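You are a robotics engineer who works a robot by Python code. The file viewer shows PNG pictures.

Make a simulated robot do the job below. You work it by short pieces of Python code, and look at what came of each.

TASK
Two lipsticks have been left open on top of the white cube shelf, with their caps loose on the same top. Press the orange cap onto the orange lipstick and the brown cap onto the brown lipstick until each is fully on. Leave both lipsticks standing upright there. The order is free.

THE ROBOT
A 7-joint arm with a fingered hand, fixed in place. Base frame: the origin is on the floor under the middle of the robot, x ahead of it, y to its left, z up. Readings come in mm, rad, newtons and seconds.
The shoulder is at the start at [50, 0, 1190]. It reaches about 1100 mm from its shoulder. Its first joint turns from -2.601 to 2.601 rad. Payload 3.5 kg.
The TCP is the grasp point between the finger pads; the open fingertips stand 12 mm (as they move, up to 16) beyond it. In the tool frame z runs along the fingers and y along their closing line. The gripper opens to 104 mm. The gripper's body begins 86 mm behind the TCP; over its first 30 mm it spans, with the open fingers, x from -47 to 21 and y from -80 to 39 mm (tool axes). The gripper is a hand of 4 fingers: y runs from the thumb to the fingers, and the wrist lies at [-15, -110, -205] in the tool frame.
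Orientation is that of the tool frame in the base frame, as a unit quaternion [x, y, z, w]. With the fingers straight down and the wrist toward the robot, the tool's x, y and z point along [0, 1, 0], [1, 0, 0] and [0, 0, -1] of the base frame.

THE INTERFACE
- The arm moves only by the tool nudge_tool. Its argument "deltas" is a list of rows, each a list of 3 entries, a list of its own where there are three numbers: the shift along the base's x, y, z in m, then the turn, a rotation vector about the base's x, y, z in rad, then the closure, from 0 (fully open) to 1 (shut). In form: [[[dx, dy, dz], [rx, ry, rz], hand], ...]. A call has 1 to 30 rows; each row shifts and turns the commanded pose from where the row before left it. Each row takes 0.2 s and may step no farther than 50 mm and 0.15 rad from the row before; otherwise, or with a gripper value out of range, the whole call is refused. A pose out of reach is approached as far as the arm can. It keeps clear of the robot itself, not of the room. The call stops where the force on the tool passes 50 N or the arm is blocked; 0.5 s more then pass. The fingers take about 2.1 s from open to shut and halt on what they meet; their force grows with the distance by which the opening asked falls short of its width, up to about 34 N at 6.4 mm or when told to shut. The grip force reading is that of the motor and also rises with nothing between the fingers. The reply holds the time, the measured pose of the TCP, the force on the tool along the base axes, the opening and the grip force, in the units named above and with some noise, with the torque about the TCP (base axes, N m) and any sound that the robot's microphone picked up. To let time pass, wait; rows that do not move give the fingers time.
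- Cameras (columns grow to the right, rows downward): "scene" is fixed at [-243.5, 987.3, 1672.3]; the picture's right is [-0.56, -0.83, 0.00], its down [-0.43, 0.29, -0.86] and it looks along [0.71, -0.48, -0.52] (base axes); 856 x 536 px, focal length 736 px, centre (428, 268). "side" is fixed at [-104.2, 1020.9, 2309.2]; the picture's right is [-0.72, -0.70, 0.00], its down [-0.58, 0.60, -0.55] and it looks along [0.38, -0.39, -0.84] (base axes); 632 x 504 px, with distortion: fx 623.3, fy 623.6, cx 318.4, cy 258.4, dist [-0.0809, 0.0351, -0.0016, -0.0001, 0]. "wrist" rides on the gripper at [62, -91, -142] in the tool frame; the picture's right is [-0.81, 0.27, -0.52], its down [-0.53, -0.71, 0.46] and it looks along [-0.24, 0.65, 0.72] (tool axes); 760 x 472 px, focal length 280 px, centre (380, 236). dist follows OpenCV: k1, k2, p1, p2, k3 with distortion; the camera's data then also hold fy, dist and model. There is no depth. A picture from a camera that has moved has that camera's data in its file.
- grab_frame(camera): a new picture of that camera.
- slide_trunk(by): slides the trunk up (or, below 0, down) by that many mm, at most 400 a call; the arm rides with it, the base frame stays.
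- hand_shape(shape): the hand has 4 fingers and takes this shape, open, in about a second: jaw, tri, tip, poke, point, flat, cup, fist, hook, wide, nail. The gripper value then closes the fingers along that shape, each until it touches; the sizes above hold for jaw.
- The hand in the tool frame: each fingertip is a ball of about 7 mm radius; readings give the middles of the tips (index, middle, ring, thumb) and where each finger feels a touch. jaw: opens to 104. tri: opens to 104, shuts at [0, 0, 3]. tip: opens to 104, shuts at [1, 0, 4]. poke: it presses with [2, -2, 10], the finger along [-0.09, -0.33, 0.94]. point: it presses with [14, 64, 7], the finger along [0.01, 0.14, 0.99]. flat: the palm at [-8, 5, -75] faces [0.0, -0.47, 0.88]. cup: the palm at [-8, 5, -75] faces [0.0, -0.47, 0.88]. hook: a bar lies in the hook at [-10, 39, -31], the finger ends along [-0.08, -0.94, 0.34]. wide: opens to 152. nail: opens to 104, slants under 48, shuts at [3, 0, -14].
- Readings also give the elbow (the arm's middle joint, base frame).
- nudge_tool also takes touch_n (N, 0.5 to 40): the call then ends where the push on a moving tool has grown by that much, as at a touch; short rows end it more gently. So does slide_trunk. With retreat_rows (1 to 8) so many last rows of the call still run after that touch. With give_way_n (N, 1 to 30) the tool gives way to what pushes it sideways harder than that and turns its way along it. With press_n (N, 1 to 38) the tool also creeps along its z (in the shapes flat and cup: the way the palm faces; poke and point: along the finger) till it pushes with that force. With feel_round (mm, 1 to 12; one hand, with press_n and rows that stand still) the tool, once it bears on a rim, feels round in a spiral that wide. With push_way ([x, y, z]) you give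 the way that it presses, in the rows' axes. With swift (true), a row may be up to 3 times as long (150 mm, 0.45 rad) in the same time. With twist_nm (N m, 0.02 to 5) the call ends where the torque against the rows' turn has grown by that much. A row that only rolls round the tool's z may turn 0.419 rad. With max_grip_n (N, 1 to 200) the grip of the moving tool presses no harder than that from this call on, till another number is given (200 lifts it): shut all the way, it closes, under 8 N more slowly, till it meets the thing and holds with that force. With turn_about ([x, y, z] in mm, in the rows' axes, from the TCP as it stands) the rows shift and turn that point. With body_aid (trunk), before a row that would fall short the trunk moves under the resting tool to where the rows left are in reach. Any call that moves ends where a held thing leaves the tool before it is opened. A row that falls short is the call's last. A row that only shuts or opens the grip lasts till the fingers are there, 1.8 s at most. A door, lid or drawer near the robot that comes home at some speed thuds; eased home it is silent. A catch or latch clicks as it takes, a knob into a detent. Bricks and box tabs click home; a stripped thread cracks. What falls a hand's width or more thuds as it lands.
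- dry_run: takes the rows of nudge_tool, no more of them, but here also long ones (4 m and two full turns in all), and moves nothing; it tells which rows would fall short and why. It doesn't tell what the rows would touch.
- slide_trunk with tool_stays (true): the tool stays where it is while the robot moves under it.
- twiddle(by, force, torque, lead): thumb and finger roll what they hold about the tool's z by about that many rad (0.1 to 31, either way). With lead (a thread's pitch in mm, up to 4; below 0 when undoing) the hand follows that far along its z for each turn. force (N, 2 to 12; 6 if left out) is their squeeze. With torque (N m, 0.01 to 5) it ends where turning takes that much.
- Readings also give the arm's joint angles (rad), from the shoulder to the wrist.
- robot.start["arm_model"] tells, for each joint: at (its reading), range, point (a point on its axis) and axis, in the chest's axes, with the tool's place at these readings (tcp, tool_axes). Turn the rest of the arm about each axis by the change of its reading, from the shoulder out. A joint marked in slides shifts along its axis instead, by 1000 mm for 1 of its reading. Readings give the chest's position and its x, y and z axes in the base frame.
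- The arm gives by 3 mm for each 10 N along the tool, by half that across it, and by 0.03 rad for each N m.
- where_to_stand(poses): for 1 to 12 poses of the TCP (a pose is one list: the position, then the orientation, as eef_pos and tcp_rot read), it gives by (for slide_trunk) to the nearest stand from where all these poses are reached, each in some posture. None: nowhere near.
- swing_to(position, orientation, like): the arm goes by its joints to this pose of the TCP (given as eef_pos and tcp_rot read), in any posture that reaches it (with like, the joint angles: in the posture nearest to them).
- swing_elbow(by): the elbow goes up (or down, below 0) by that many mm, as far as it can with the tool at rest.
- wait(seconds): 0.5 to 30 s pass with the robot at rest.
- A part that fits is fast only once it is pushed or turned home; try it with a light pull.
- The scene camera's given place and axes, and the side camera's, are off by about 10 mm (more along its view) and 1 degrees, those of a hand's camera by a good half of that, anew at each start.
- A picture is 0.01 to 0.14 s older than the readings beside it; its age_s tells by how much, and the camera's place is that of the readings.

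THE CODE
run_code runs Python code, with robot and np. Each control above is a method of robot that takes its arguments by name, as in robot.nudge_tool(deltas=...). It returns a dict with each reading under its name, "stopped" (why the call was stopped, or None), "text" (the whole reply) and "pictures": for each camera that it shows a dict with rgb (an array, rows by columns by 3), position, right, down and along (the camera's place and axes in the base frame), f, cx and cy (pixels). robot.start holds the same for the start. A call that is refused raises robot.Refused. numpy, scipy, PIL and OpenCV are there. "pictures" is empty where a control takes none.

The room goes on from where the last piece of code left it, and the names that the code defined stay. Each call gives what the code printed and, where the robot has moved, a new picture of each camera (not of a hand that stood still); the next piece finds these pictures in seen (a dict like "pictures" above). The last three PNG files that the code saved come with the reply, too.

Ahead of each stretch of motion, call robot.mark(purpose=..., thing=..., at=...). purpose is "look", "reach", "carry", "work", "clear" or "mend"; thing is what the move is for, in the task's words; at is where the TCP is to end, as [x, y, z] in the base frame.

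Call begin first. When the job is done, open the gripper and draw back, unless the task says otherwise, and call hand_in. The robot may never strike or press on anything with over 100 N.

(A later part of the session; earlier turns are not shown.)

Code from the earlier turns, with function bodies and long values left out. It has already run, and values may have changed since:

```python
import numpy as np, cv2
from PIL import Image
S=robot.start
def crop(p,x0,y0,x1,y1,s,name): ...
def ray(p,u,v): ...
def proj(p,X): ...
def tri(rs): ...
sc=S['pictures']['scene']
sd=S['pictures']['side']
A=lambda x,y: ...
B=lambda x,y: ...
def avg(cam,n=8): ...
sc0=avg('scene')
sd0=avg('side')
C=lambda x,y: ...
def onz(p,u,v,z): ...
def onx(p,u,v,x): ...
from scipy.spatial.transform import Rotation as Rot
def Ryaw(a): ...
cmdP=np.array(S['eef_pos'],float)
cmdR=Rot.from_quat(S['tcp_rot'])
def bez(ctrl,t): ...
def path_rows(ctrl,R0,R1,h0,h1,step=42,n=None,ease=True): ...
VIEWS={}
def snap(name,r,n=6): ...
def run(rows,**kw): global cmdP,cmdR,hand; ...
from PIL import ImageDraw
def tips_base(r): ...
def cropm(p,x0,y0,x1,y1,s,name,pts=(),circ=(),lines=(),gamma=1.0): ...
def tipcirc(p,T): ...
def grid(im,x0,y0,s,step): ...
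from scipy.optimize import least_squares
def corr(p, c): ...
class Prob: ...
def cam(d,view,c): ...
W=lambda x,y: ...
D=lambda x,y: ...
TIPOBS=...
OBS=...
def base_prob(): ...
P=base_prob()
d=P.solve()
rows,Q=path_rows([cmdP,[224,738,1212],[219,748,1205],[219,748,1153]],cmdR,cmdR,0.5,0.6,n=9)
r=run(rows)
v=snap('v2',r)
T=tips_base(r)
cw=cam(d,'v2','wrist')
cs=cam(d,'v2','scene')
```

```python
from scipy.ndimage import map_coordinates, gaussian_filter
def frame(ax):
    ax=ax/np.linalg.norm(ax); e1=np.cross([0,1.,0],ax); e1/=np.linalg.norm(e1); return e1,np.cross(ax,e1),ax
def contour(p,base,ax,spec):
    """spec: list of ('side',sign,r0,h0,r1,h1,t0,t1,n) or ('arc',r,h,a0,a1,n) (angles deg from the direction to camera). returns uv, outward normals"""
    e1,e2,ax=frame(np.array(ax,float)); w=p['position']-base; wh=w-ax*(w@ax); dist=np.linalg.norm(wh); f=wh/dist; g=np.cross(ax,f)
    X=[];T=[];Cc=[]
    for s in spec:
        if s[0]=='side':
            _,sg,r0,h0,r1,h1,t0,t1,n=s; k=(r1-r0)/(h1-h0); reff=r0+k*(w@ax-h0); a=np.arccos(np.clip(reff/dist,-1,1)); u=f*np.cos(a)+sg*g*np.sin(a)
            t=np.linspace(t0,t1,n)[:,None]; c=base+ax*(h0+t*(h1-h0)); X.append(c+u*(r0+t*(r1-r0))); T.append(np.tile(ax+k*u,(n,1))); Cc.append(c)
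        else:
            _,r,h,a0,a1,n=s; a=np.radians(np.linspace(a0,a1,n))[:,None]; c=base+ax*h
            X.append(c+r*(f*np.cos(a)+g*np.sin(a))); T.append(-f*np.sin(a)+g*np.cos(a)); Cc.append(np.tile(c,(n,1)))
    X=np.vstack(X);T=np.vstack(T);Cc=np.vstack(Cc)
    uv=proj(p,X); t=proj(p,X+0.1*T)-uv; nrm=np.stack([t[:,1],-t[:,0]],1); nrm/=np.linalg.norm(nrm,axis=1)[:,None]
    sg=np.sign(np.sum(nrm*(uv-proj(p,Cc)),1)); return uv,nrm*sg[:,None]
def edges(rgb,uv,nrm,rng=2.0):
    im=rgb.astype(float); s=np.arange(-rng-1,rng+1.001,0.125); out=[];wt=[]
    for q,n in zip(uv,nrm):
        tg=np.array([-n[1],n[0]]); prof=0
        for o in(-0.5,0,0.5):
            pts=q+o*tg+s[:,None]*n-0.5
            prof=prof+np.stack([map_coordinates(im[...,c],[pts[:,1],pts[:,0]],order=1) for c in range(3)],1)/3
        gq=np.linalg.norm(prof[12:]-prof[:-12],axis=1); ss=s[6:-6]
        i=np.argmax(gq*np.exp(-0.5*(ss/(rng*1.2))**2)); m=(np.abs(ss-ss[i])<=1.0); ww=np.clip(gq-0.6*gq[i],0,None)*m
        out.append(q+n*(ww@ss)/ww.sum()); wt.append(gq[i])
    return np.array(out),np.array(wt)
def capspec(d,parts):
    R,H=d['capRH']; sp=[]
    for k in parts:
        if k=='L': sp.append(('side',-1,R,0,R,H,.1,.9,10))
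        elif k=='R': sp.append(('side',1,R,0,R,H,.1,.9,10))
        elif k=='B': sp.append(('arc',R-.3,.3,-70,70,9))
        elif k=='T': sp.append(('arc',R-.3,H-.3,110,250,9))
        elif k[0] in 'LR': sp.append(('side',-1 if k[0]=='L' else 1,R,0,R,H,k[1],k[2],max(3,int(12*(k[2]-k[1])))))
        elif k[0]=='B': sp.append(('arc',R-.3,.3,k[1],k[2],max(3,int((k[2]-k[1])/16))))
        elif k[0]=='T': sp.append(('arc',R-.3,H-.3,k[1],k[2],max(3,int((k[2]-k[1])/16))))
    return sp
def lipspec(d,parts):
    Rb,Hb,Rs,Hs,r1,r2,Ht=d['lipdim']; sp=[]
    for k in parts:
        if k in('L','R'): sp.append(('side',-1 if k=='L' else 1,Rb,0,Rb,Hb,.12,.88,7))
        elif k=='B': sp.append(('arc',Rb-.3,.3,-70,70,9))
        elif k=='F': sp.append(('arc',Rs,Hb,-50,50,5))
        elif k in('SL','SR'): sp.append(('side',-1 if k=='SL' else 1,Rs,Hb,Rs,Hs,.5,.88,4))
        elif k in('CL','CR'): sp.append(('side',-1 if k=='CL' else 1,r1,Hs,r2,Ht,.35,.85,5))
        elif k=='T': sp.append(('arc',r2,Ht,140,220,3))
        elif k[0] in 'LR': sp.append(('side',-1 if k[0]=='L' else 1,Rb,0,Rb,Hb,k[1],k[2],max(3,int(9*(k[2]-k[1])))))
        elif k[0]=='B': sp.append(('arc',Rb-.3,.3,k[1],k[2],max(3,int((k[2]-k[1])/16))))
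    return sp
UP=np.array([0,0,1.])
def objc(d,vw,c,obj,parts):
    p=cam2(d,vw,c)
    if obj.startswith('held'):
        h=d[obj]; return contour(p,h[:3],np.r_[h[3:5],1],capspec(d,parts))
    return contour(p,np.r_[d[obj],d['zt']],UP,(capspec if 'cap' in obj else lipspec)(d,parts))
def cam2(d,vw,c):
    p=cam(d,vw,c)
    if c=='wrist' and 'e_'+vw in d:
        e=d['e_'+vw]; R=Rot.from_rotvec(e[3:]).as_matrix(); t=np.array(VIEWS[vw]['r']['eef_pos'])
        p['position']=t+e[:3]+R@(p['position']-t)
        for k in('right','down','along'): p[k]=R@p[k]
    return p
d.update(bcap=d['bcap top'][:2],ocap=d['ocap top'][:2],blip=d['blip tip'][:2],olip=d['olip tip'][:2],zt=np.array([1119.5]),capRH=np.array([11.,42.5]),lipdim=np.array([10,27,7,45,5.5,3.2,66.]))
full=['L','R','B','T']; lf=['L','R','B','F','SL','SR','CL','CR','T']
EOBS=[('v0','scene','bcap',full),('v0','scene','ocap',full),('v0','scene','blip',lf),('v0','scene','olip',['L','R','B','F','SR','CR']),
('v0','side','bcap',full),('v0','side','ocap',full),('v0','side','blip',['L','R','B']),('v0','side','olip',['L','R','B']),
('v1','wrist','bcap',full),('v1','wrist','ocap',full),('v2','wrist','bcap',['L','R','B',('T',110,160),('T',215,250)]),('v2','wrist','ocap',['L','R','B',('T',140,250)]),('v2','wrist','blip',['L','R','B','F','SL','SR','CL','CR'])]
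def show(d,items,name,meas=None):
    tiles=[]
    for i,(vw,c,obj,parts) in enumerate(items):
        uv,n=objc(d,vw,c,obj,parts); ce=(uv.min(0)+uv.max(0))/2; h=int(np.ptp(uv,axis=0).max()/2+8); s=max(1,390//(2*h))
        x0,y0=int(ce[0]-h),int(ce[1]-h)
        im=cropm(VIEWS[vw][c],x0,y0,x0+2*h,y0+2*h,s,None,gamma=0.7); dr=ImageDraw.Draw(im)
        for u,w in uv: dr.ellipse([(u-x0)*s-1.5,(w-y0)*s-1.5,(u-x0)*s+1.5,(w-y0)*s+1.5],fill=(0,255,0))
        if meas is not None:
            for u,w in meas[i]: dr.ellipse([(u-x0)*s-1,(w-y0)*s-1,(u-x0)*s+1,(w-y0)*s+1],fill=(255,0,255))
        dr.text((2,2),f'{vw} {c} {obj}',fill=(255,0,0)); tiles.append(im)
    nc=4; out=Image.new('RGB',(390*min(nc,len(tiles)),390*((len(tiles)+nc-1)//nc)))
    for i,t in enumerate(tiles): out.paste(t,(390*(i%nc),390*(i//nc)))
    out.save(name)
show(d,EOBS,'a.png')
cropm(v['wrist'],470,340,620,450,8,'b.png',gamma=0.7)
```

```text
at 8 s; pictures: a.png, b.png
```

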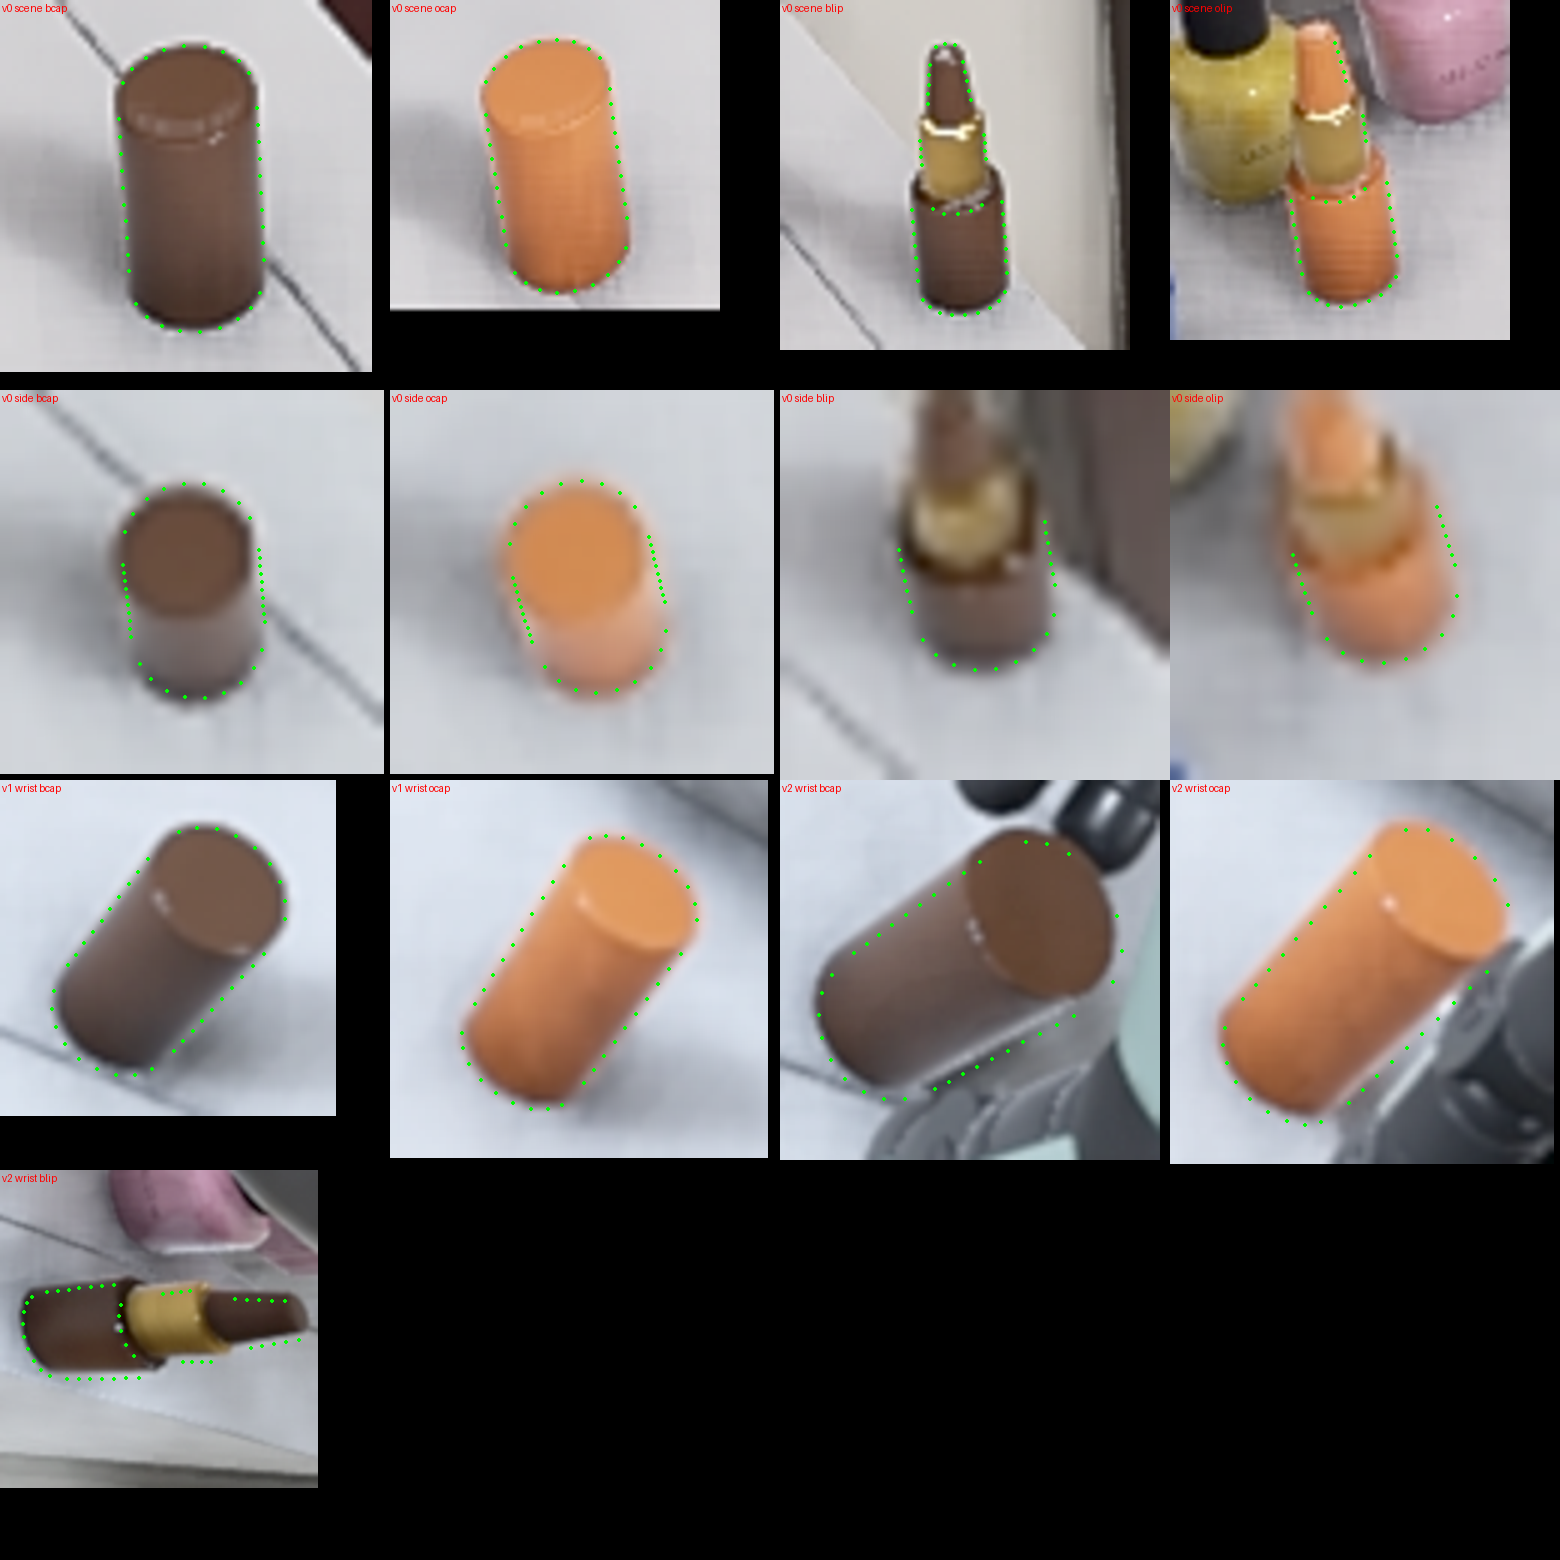

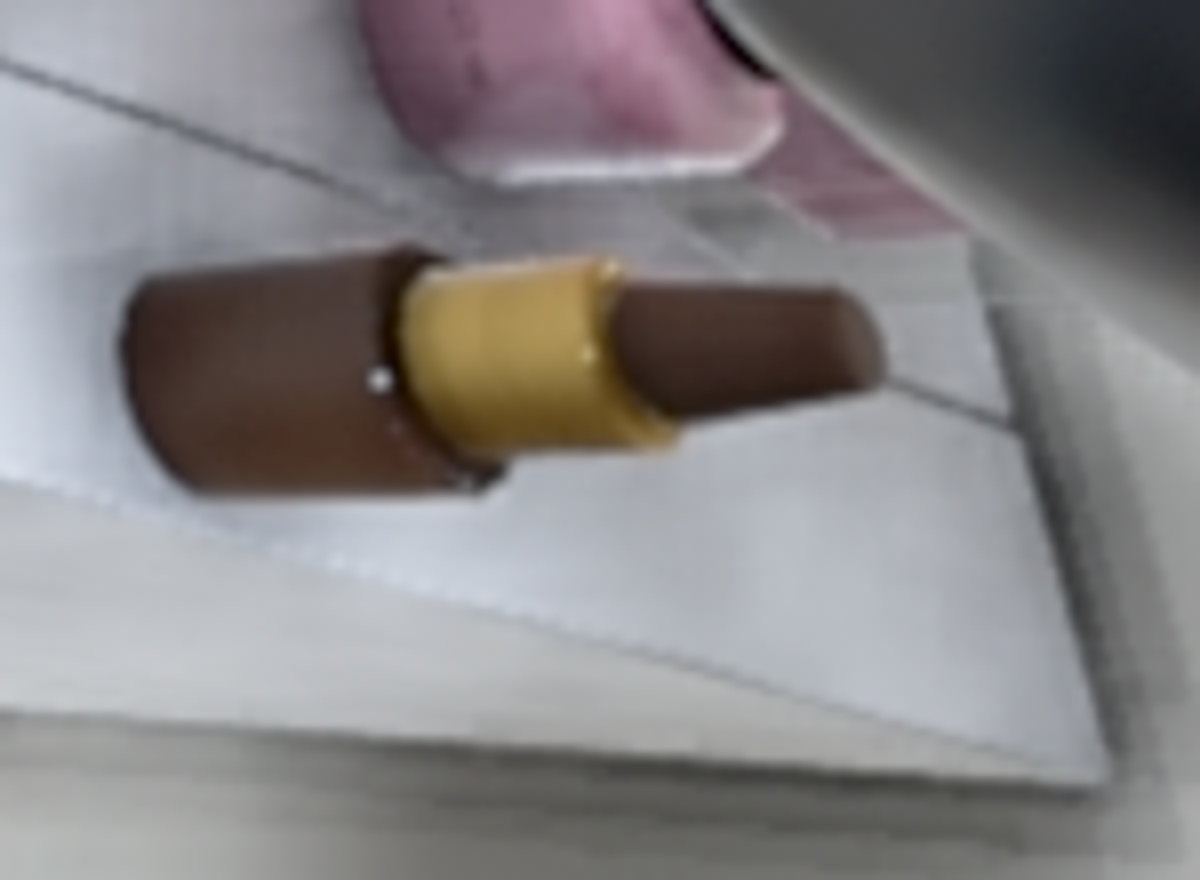

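```python
def tcp_from_wrist(p):
    # the TCP pose that the camera's given place implies
    p0=S['pictures']['wrist']; R0=Rot.from_quat(S['tcp_rot']).as_matrix()
    M0=np.stack([p0['right'],p0['down'],p0['along']],1); M=np.stack([p['right'],p['down'],p['along']],1)
    R=M@M0.T@R0; return p['position']-R@(R0.T@(p0['position']-S['eef_pos'])),R
for vw in('v1','v2'): print(vw,tcp_from_wrist(VIEWS[vw]['wrist'])[0].round(1),VIEWS[vw]['r']['eef_pos'])
print(r['pictures']['wrist']['position'],v['wrist']['position'])
OBS=[o for o in OBS if o[2] not in('ocap top','bcap top','olip tip','blip tip')]
OBS+=[('v2','wrist','back',(470+1112/8,340+780/8),.7),('v2','wrist','front',(164,315.5),1.),('v2','wrist','seam',(202.5,252.5),1.),('v2','wrist','frontfloor',(182,395),1.5)]
TIPOBS+=[('v2','wrist',0,(310+478/6,140+622/6),1.2),('v2','wrist',1,(310+603/6,140+695/6),1.2),('v2','scene',3,(310+738/9,390+524/9),.8),('v2','scene',0,(310+270/9,390+740/9),1.)]
WV=['v1','v2']; EXTRA=[]
def full_prob(d,rng):
    P=Prob()
    for c,(sp,sa) in {'scene':([7,7,12],0.012),'side':([7,7,12],0.012),'wrist':([4,4,7],0.008)}.items():
        P.var('c_'+c,d['c_'+c]); P.f.append(('prior'+c,lambda d,c=c,sp=sp,sa=sa: d['c_'+c]/np.r_[sp,[sa]*3]))
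        P.var('b_'+c,d.get('b_'+c,0)); P.f.append(('bias'+c,lambda d,c=c:d['b_'+c]/0.2))
    for vw in WV:
        P.var('e_'+vw,d.get('e_'+vw,np.zeros(6))); P.f.append(('e'+vw,lambda d,vw=vw:d['e_'+vw]/np.r_[[.5]*3,[.002]*3]))
    for n in sorted(set(o[2] for o in OBS))+sorted(set(o[2] for o in EOBS))+['zt','capRH','lipdim']: P.var(n,d[n])
    for vw,c,n,uv,s in OBS: P.f.append((f'{vw} {c} {n}',lambda d,vw=vw,c=c,n=n,uv=uv,s=s:(proj(cam2(d,vw,c),d[n])[0]-uv)/s))
    for vw,c,i,uv,s in TIPOBS:
        X=tips_base(VIEWS[vw]['r'])[i]
        P.f.append((f'tip {vw} {c} {i}',lambda d,vw=vw,c=c,X=X,uv=uv,s=s:(proj(cam(d,vw,c),X)[0]-uv)/(s*1.3)))
    P.f.append(('floor',lambda d:np.array([d[k][2] for k in('t1','t2','t3','t4','frontfloor')])/2))
    P.f.append(('vert',lambda d:(d['front'][:2]-d['frontfloor'][:2])/1))
    P.f.append(('level',lambda d:np.array([d[k][2]-d['zt'][0] for k in('front','back','seam')])/0.5))
    P.f.append(('lipprior',lambda d:(d['lipdim']-[10,28.5,7.3,46,5.5,3.2,66.5])/[2,3,2,1,2,2,2]))
    P.f+=EXTRA
    P.meas=[]
    for it in EOBS:
        uv,n=objc(d,*it); m,w=edges(VIEWS[it[0]][it[1]]['rgb'],uv,n,rng); P.meas.append(m); wt=np.clip(w/50,0.2,1)/0.5
        def f(d,it=it,m=m,wt=wt):
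            uv,n=objc(d,*it); return (np.sum((uv-m)*n,1)+d['b_'+it[1]])*wt
        P.f.append((' '.join(it[:3]),f))
    return P
def refit(d,rngs=(3,2,1.5)):
    for rng in rngs:
        P=full_prob(d,rng); d={**d,**P.solve()}
    return P,d
def report(P,d,keys):
    for k in keys: print(k,d[k].round(4 if k[:2] in('c_','e_') or k.startswith('held') else 2),P.sd[k].round(3 if k[:2] in('c_','e_') or k.startswith('held') else 2))
    for n,f in P.f:
        e=f(d)
        if np.sqrt(np.mean(e**2))>1.1: print('res',n,np.round(e,1))
import time; t0=time.time()
P,d=refit(d); print(time.time()-t0)
report(P,d,['c_scene','c_side','c_wrist','b_scene','b_side','b_wrist','e_v1','e_v2','zt','capRH','lipdim','bcap','ocap','blip','olip'])
show(d,EOBS,'a.png',P.meas)
```

```text
v1 [ 245.3  677.6 1214.8] [245.7, 679.3, 1215.7]
v2 [ 218.7  746.1 1153.8] [220.7, 747.2, 1154.3]
Traceback (most recent call last):
  File "code12", line 8, in <module>
    print(r['pictures']['wrist']['position'],v['wrist']['position'])
          ~~~~~~~~~~~~~^^^^^^^^^
KeyError: 'wrist'
at 8 s; pictures: none, as the robot has not moved
```

```python
print(seen['wrist']['position'],v['wrist']['position'],v['wrist']['along'],v['wrist']['right'])
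OBS=[o for o in OBS if o[2] not in('ocap top','bcap top','olip tip','blip tip')]
OBS+=[('v2','wrist','back',(470+1112/8,340+780/8),.7),('v2','wrist','front',(164,315.5),1.),('v2','wrist','seam',(202.5,252.5),1.),('v2','wrist','frontfloor',(182,395),1.5)]
TIPOBS+=[('v2','wrist',0,(310+478/6,140+622/6),1.2),('v2','wrist',1,(310+603/6,140+695/6),1.2),('v2','scene',3,(310+738/9,390+524/9),.8),('v2','scene',0,(310+270/9,390+740/9),1.)]
WV=['v1','v2']; EXTRA=[]
def full_prob(d,rng):
    P=Prob()
    for c,(sp,sa) in {'scene':([7,7,12],0.012),'side':([7,7,12],0.012),'wrist':([4,4,7],0.008)}.items():
        P.var('c_'+c,d['c_'+c]); P.f.append(('prior'+c,lambda d,c=c,sp=sp,sa=sa: d['c_'+c]/np.r_[sp,[sa]*3]))
        P.var('b_'+c,d.get('b_'+c,0)); P.f.append(('bias'+c,lambda d,c=c:d['b_'+c]/0.2))
    for vw in WV:
        P.var('e_'+vw,d.get('e_'+vw,np.zeros(6))); P.f.append(('e'+vw,lambda d,vw=vw:d['e_'+vw]/np.r_[[.5]*3,[.002]*3]))
    for n in sorted(set(o[2] for o in OBS))+sorted(set(o[2] for o in EOBS))+['zt','capRH','lipdim']: P.var(n,d[n])
    for vw,c,n,uv,s in OBS: P.f.append((f'{vw} {c} {n}',lambda d,vw=vw,c=c,n=n,uv=uv,s=s:(proj(cam2(d,vw,c),d[n])[0]-uv)/s))
    for vw,c,i,uv,s in TIPOBS:
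        X=tips_base(VIEWS[vw]['r'])[i]
        P.f.append((f'tip {vw} {c} {i}',lambda d,vw=vw,c=c,X=X,uv=uv,s=s:(proj(cam(d,vw,c),X)[0]-uv)/(s*1.3)))
    P.f.append(('floor',lambda d:np.array([d[k][2] for k in('t1','t2','t3','t4','frontfloor')])/2))
    P.f.append(('vert',lambda d:(d['front'][:2]-d['frontfloor'][:2])/1))
    P.f.append(('level',lambda d:np.array([d[k][2]-d['zt'][0] for k in('front','back','seam')])/0.5))
    P.f.append(('lipprior',lambda d:(d['lipdim']-[10,28.5,7.3,46,5.5,3.2,66.5])/[2,3,2,1,2,2,2]))
    P.f+=EXTRA
    P.meas=[]
    for it in EOBS:
        uv,n=objc(d,*it); m,w=edges(VIEWS[it[0]][it[1]]['rgb'],uv,n,rng); P.meas.append(m); wt=np.clip(w/50,0.2,1)/0.5
        def f(d,it=it,m=m,wt=wt):
            uv,n=objc(d,*it); return (np.sum((uv-m)*n,1)+d['b_'+it[1]])*wt
        P.f.append((' '.join(it[:3]),f))
    return P
def refit(d,rngs=(3,2,1.5)):
    for rng in rngs:
        P=full_prob(d,rng); d={**d,**P.solve()}
    return P,d
def report(P,d,keys):
    for k in keys: print(k,d[k].round(4 if k[:2] in('c_','e_') or k.startswith('held') else 2),P.sd[k].round(3 if k[:2] in('c_','e_') or k.startswith('held') else 2))
    for n,f in P.f:
        e=f(d)
        if np.sqrt(np.mean(e**2))>1.1: print('res',n,np.round(e,1))
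import time; t0=time.time()
P,d=refit(d,(3,1.5)); print(time.time()-t0)
report(P,d,['c_scene','c_side','c_wrist','b_scene','b_side','b_wrist','e_v1','e_v2','zt','capRH','lipdim','bcap','ocap','blip','olip'])
show(d,EOBS,'a.png',P.meas)
```

```text
[ 143.9  667.6 1296.6] [ 143.9  667.6 1296.6] [ 0.3504  0.5944 -0.7239] [0.8459 0.1308 0.517 ]
49.88295245170593
c_scene [ 0.6405 -1.0261  3.8181  0.0041 -0.0023 -0.0034] [1.755 1.791 2.437 0.002 0.002 0.002]
c_side [ 3.8998  0.7203  1.0968 -0.0012  0.0073  0.0034] [3.542 3.809 3.762 0.003 0.003 0.002]
c_wrist [-4.1466  3.3011  1.6243 -0.004  -0.0117 -0.0003] [0.607 0.628 0.867 0.002 0.002 0.002]
b_scene [-0.21] [0.11]
b_side [-0.12] [0.08]
b_wrist [-0.34] [0.14]
e_v1 [-0.22    0.0981  0.3117 -0.0005 -0.0001  0.0004] [0.389 0.4   0.42  0.002 0.002 0.002]
e_v2 [ 0.5255  0.0001 -0.0504  0.0005  0.0003 -0.0005] [0.407 0.389 0.402 0.002 0.002 0.002]
zt [1120.03] [0.81]
capRH [11.24 42.9 ] [0.12 0.27]
lipdim [10.07 29.2   7.47 46.01  6.04  3.86 65.86] [0.13 0.3  0.14 1.   0.31 0.23 0.59]
bcap [219.45 749.4 ] [0.59 0.47]
ocap [219.63 839.37] [0.67 0.66]
blip [343.41 712.5 ] [0.81 0.47]
olip [344.08 799.48] [0.89 0.62]
res biaswrist [-1.7]
res tip v2 wrist 0 [0.5 1.5]
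res v2 wrist bcap [-1.  -0.9 -0.7 -0.5 -0.3 -0.3 -0.3 -0.1 -0.  -0.7 -1.7 -1.8 -1.9 -2.  -1.9 -1.8 -2.1 -2.2  1.6  1.4 -1.2 -0.8 -0.8 -0.1  0.3  0.2  0.3  0.1  0.6  0.1  0.7
  0.5 -0.9  0.1 -0.6]
at 8 s; pictures: a.png
```

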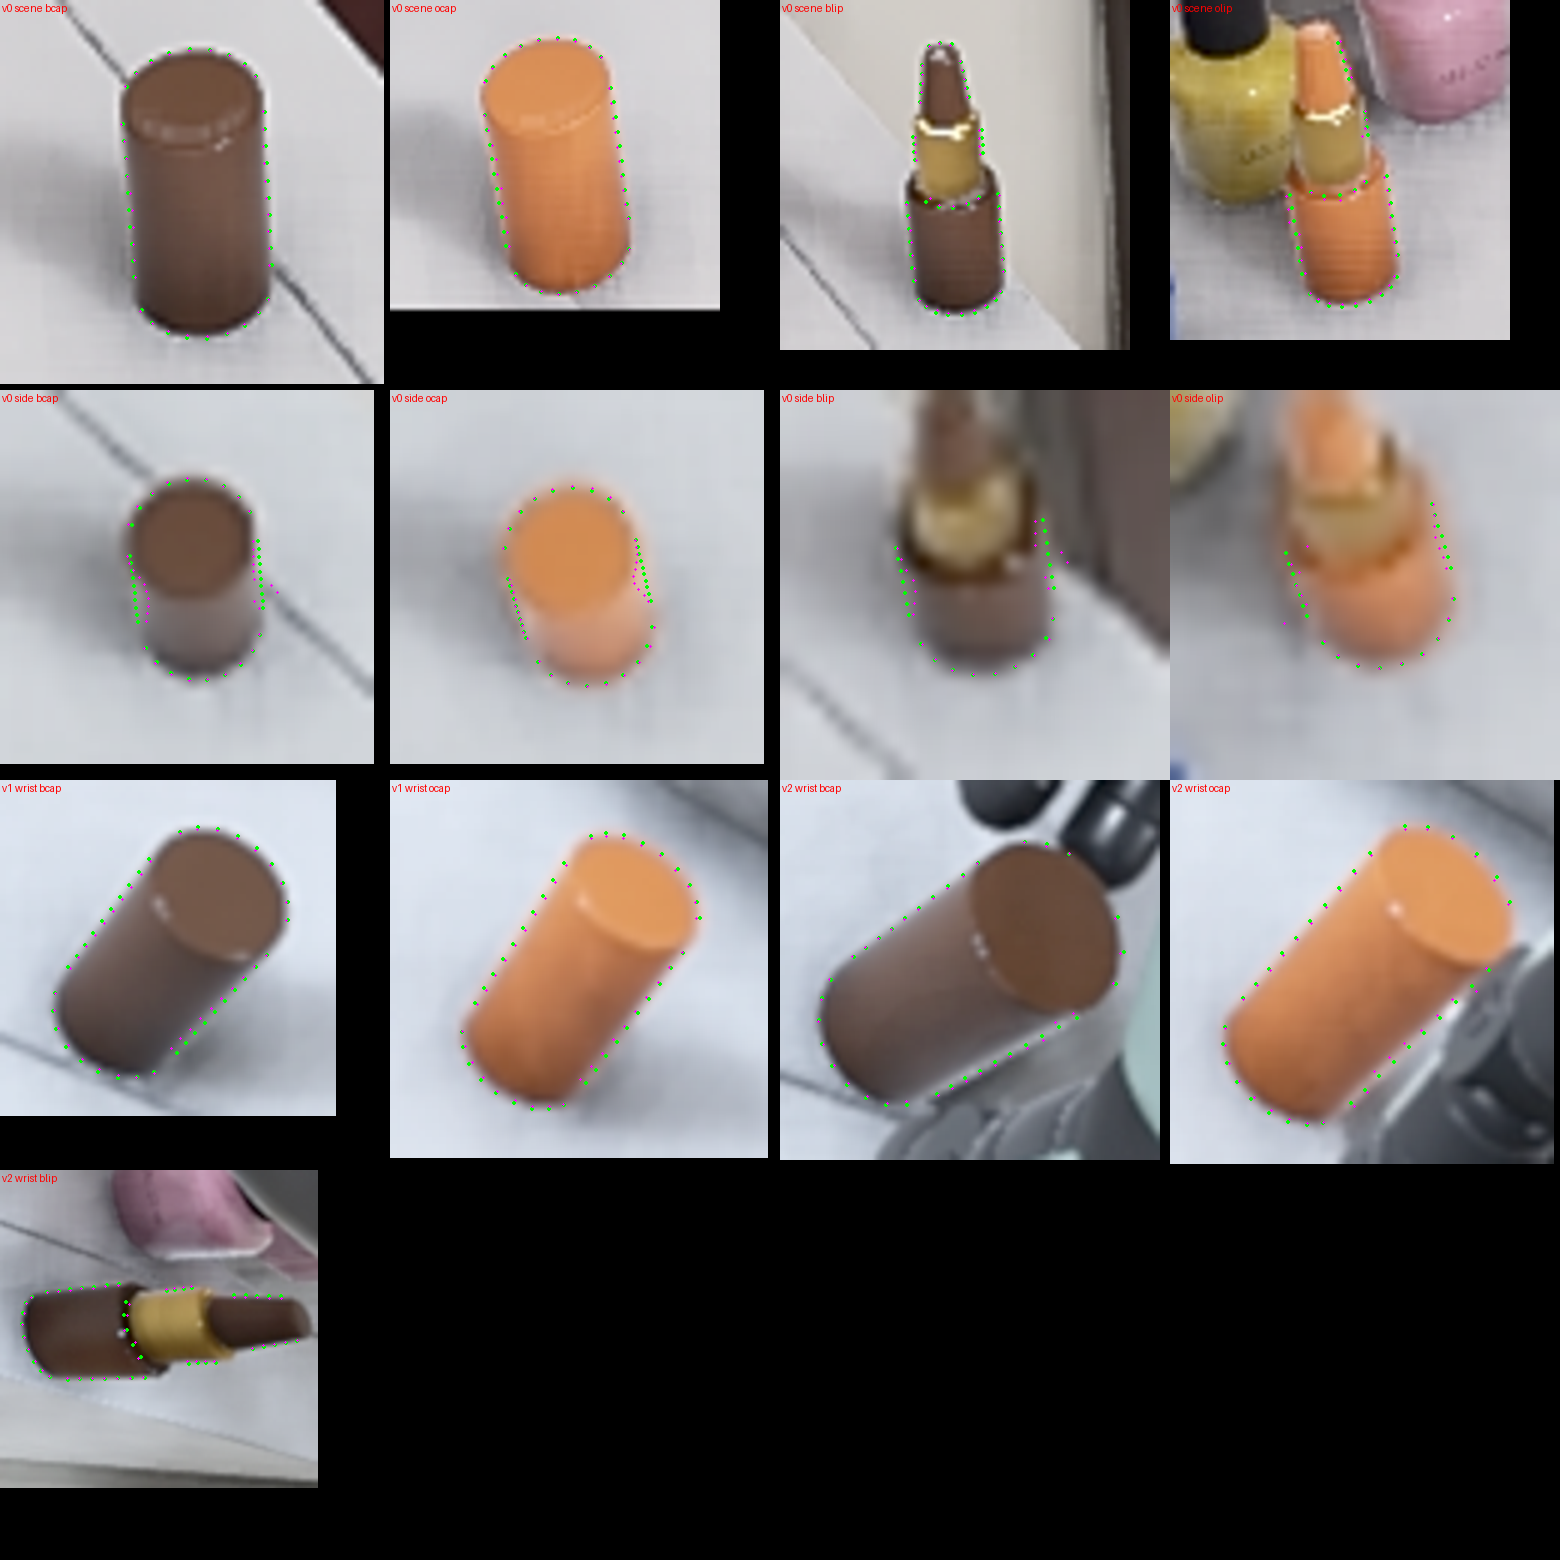

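```python
robot.mark(purpose="reach",thing="brown cap",at=[218.7,748.4,1153])
Z=[0,0,0]
r=run([[[-0.0006,0.0005,0],Z,0.66],[[-0.0003,0.0003,0],Z,0.72],[Z,Z,0.77],[Z,Z,0.82],[Z,Z,1.0]],max_grip_n=18)
v=snap('v3',r)
T=tips_base(r)
cw=cam(d,'v3','wrist'); cs=cam(d,'v3','scene')
show(d,[('v3','wrist','bcap',full),('v3','scene','bcap',full)],'a.png')
cropm(cs,310,390,430,500,9,'b.png',circ=tipcirc(cs,T),gamma=0.6)
```

```text
time: 11.1
eef_pos: [220.8, 747.5, 1153.4]
tcp_rot: [0.086, 0.996, 0.001, -0.001]
ft_force: [-0.1, 0.4, -0.4]
mean force: [0.18, 0.12, 0.15]
torque: [-0.01, 0.06, 0.01]
grip_width: 19.1
grip_force: 12.3
shape: tri
fingertips: [[7.8, 15.5, 3.9], [-9.1, 17.0, 3.1], [-24.9, -6.2, -64.9], [-0.1, -15.0, 1.7]]
touch: [[6.1, 10.4, 2.3], [-5.7, 12.1, 3.1], -, [1.5, -9.6, 2.6]]
joint angles: [-1.312, 1.826, 0.145, 0.133, 0.058, -1.178, -0.087]
elbow: [189.4, 541.3, 1333.6]
joints allow a turn about the tool's z of: [1.92, -1.047]
trunk travel left (down, up): [-675.0, 35.0]
chest position: [-0.3, 1.6, 1189.5]
chest axes: [[1.0, 0.0, 0.0009], [0.0, 1.0, -0.0014], [-0.0009, 0.0014, 1.0]]
cmd [ 218.1  748.8 1153. ]
at 11 s; pictures: scene, wrist, side, a.png, b.png
```

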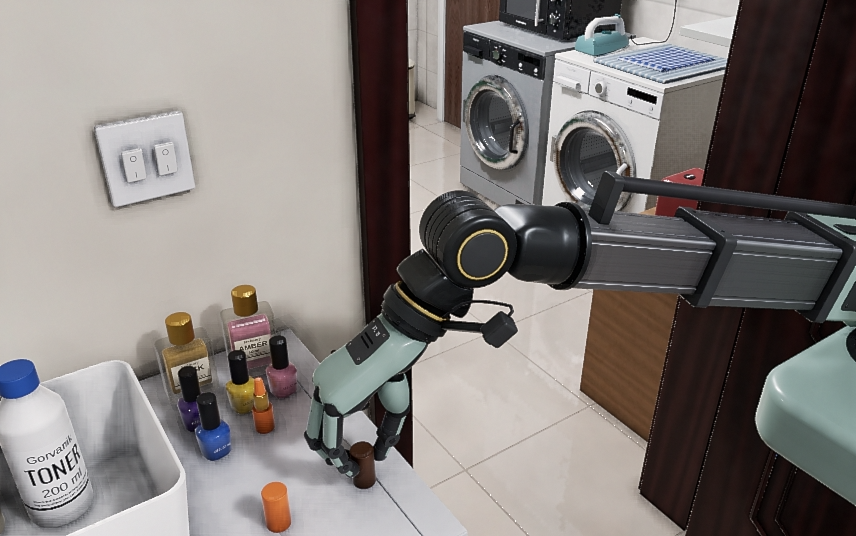

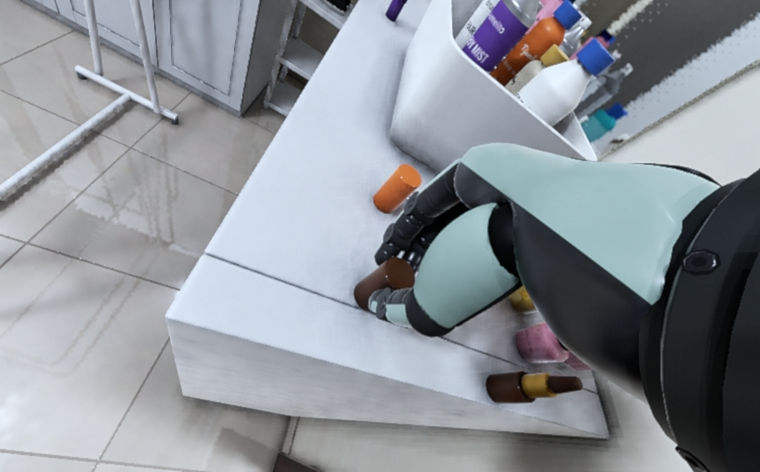

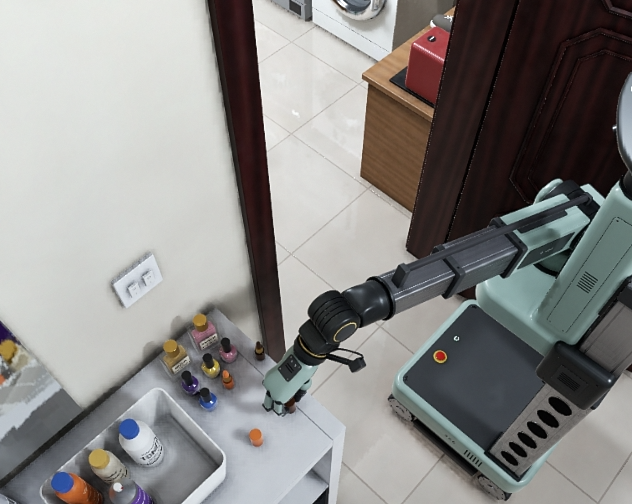

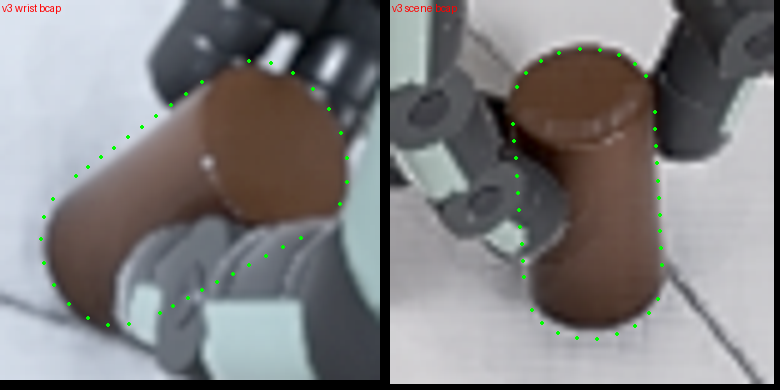

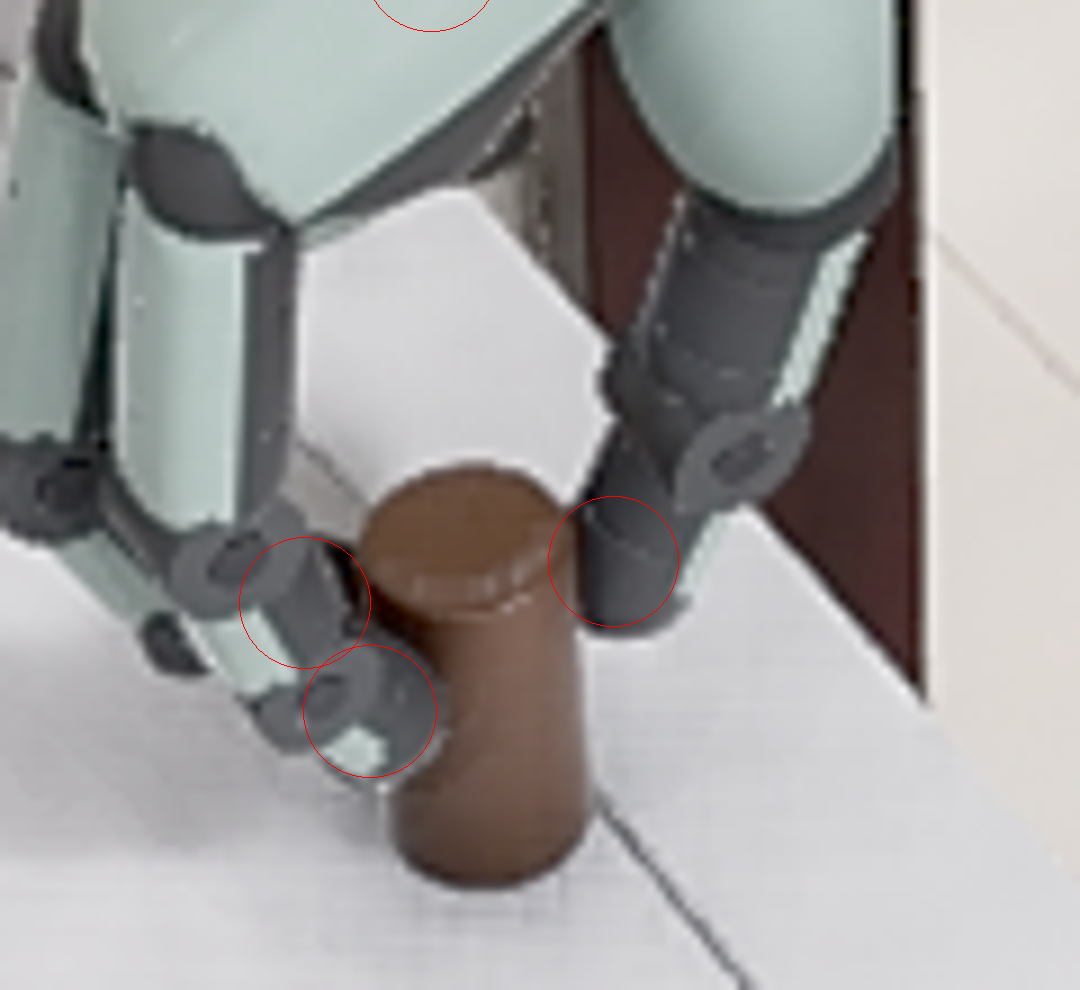

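```python
def fit_local(d,items,free,priors=(),rngs=(2.5,1.5,1.2),sig=0.4):
    d=dict(d)
    for rng in rngs:
        P=Prob()
        for k in free: P.var(k,d[k])
        P.meas=[]
        for it in items:
            uv,n=objc(d,*it); m,w=edges(VIEWS[it[0]][it[1]]['rgb'],uv,n,rng); P.meas.append(m); wt=np.clip(w/50,0.2,1)/sig
            def f(e,it=it,m=m,wt=wt,d=d):
                e={**d,**e}; uv,n=objc(e,*it); return (np.sum((uv-m)*n,1)+e['b_'+it[1]])*wt
            P.f.append((' '.join(it[:3]),f))
        for k in free:
            if k.startswith('e_'): P.f.append((k,lambda e,k=k:e[k]/np.r_[[.7]*3,[.003]*3]))
        for i,pf in enumerate(priors): P.f.append((f'p{i}',lambda e,pf=pf,d=d:pf({**d,**e})))
        d={**d,**P.solve()}
    return P,d
d['held3']=np.r_[d['bcap']+[.5,-.5],1121,0,0]; d['e_v3']=np.zeros(6)
it3=[('v3','wrist','held3',['L',('B',-70,45),('T',110,150),('T',225,260)]),('v3','scene','held3',[('L',.05,.2),('R',.1,.7),'B',('T',120,235)]),
('v3','wrist','ocap',['L',('R',.1,.4),'B',('T',150,250)]),('v3','wrist','blip',['L','R','B','SL','SR','CL','CR'])]
P,d=fit_local(d,it3,['held3','e_v3']); report(P,d,['held3','e_v3'])
show(d,it3,'a.png',P.meas)
print(tcp_from_wrist(VIEWS['v3']['wrist'])[0])
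```

```text
held3 [ 219.7864  748.0651 1120.9264   -0.0024    0.053 ] [0.204 0.163 0.237 0.007 0.008]
e_v3 [-0.3135  0.1919  0.7171  0.0012 -0.001   0.0002] [0.137 0.184 0.193 0.002 0.002 0.002]
res v3 wrist held3 [-0.5 -0.   0.4  0.7  1.   1.3  1.2 -1.9 -0.8 -0.5 -1.2 -0.5 -0.2 -0.1  0.2 -1.7 -2.2 -1.1  1.  -2.5  2.4 -1.9 -2.9]
[ 218.61668842  746.26447823 1152.60727005]
at 11 s; pictures: a.png
```

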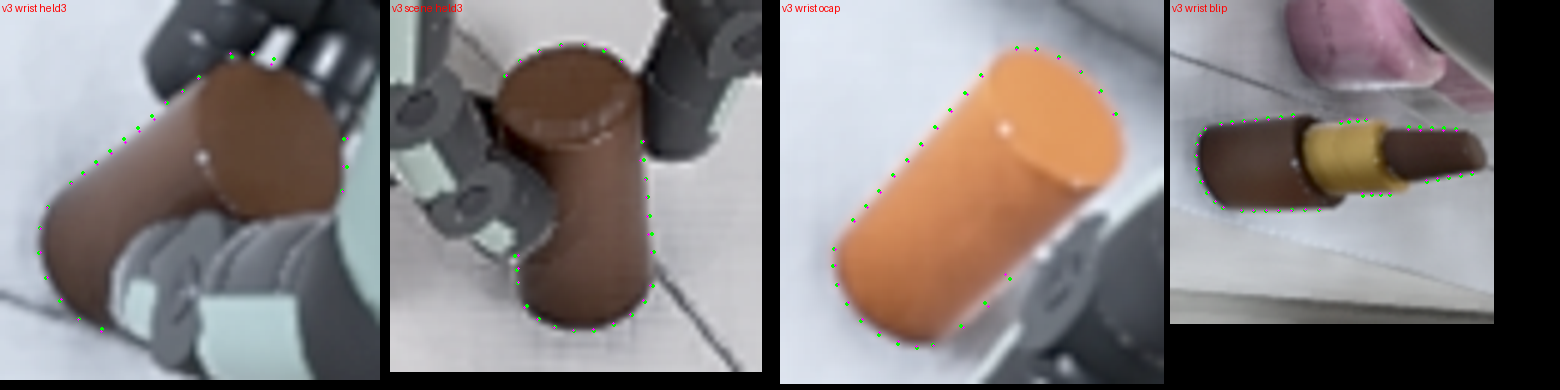

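```python
robot.mark(purpose="carry",thing="brown cap",at=[343.5,710.7,1224])
R1=Rot.from_rotvec([0.045,0,0])*cmdR
rows,Q=path_rows([cmdP,[218,749,1222],[290,725,1243],[343.5,710.7,1224]],cmdR,R1,1,1,n=10)
print(Q.round(1))
r=run(rows); v=snap('v4',r)
d['held4']=np.r_[np.array(r['eef_pos'])+[-0.8,2,-32.5],0,0]; d['e_v4']=np.zeros(6)
it4=[('v4','wrist','held4',['L',('B',-70,45),('T',225,260)]),('v4','scene','held4',[('L',.05,.2),('R',.1,.7),'B',('T',120,235)]),('v4','wrist','blip',['L','R','B','SL','SR','CL','CR']),('v4','scene','blip',lf)]
show(d,it4,'a.png')
cropm(v['wrist'],300,230,440,360,8,'b.png',gamma=0.7); cropm(v['scene'],290,290,380,410,9,'c.png',gamma=0.7)
```

```text
[[ 218.1  748.8 1153. ]
 [ 218.4  748.7 1160.6]
 [ 220.9  747.9 1175.5]
 [ 229.6  745.1 1195. ]
 [ 243.6  740.6 1210.8]
 [ 261.3  735.  1221.8]
 [ 281.   728.9 1228.2]
 [ 301.5  722.7 1230.6]
 [ 322.2  716.6 1229.3]
 [ 336.5  712.6 1226.2]
 [ 343.5  710.7 1224. ]]
time: 13.6
eef_pos: [344.6, 710.4, 1225.3]
tcp_rot: [0.085, 0.996, 0.025, 0.0]
ft_force: [1.4, 0.0, 0.8]
torque: [0.0, -0.01, 0.0]
grip_width: 18.3
grip_force: 12.8
shape: tri
fingertips: [[9.7, 15.8, 3.8], [-9.1, 17.0, 3.1], [-25.1, -5.1, -65.6], [-0.1, -15.0, 1.7]]
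touch: [[6.1, 10.5, 4.2], [-5.7, 11.6, 3.5], -, [0.6, -9.3, 2.3]]
joint angles: [-1.11, 1.916, 0.155, 0.141, 0.201, -1.248, -0.284]
elbow: [301.0, 502.2, 1391.9]
joints allow a turn about the tool's z of: [1.92, -0.873]
trunk travel left (down, up): [-675.0, 35.0]
chest position: [-0.1, 1.4, 1189.5]
chest axes: [[1.0, 0.0, 0.0006], [0.0, 1.0, -0.0013], [-0.0006, 0.0013, 1.0]]
cmd [ 343.5  710.7 1224. ]
at 14 s; pictures: scene, wrist, side, a.png, b.png, c.png
```

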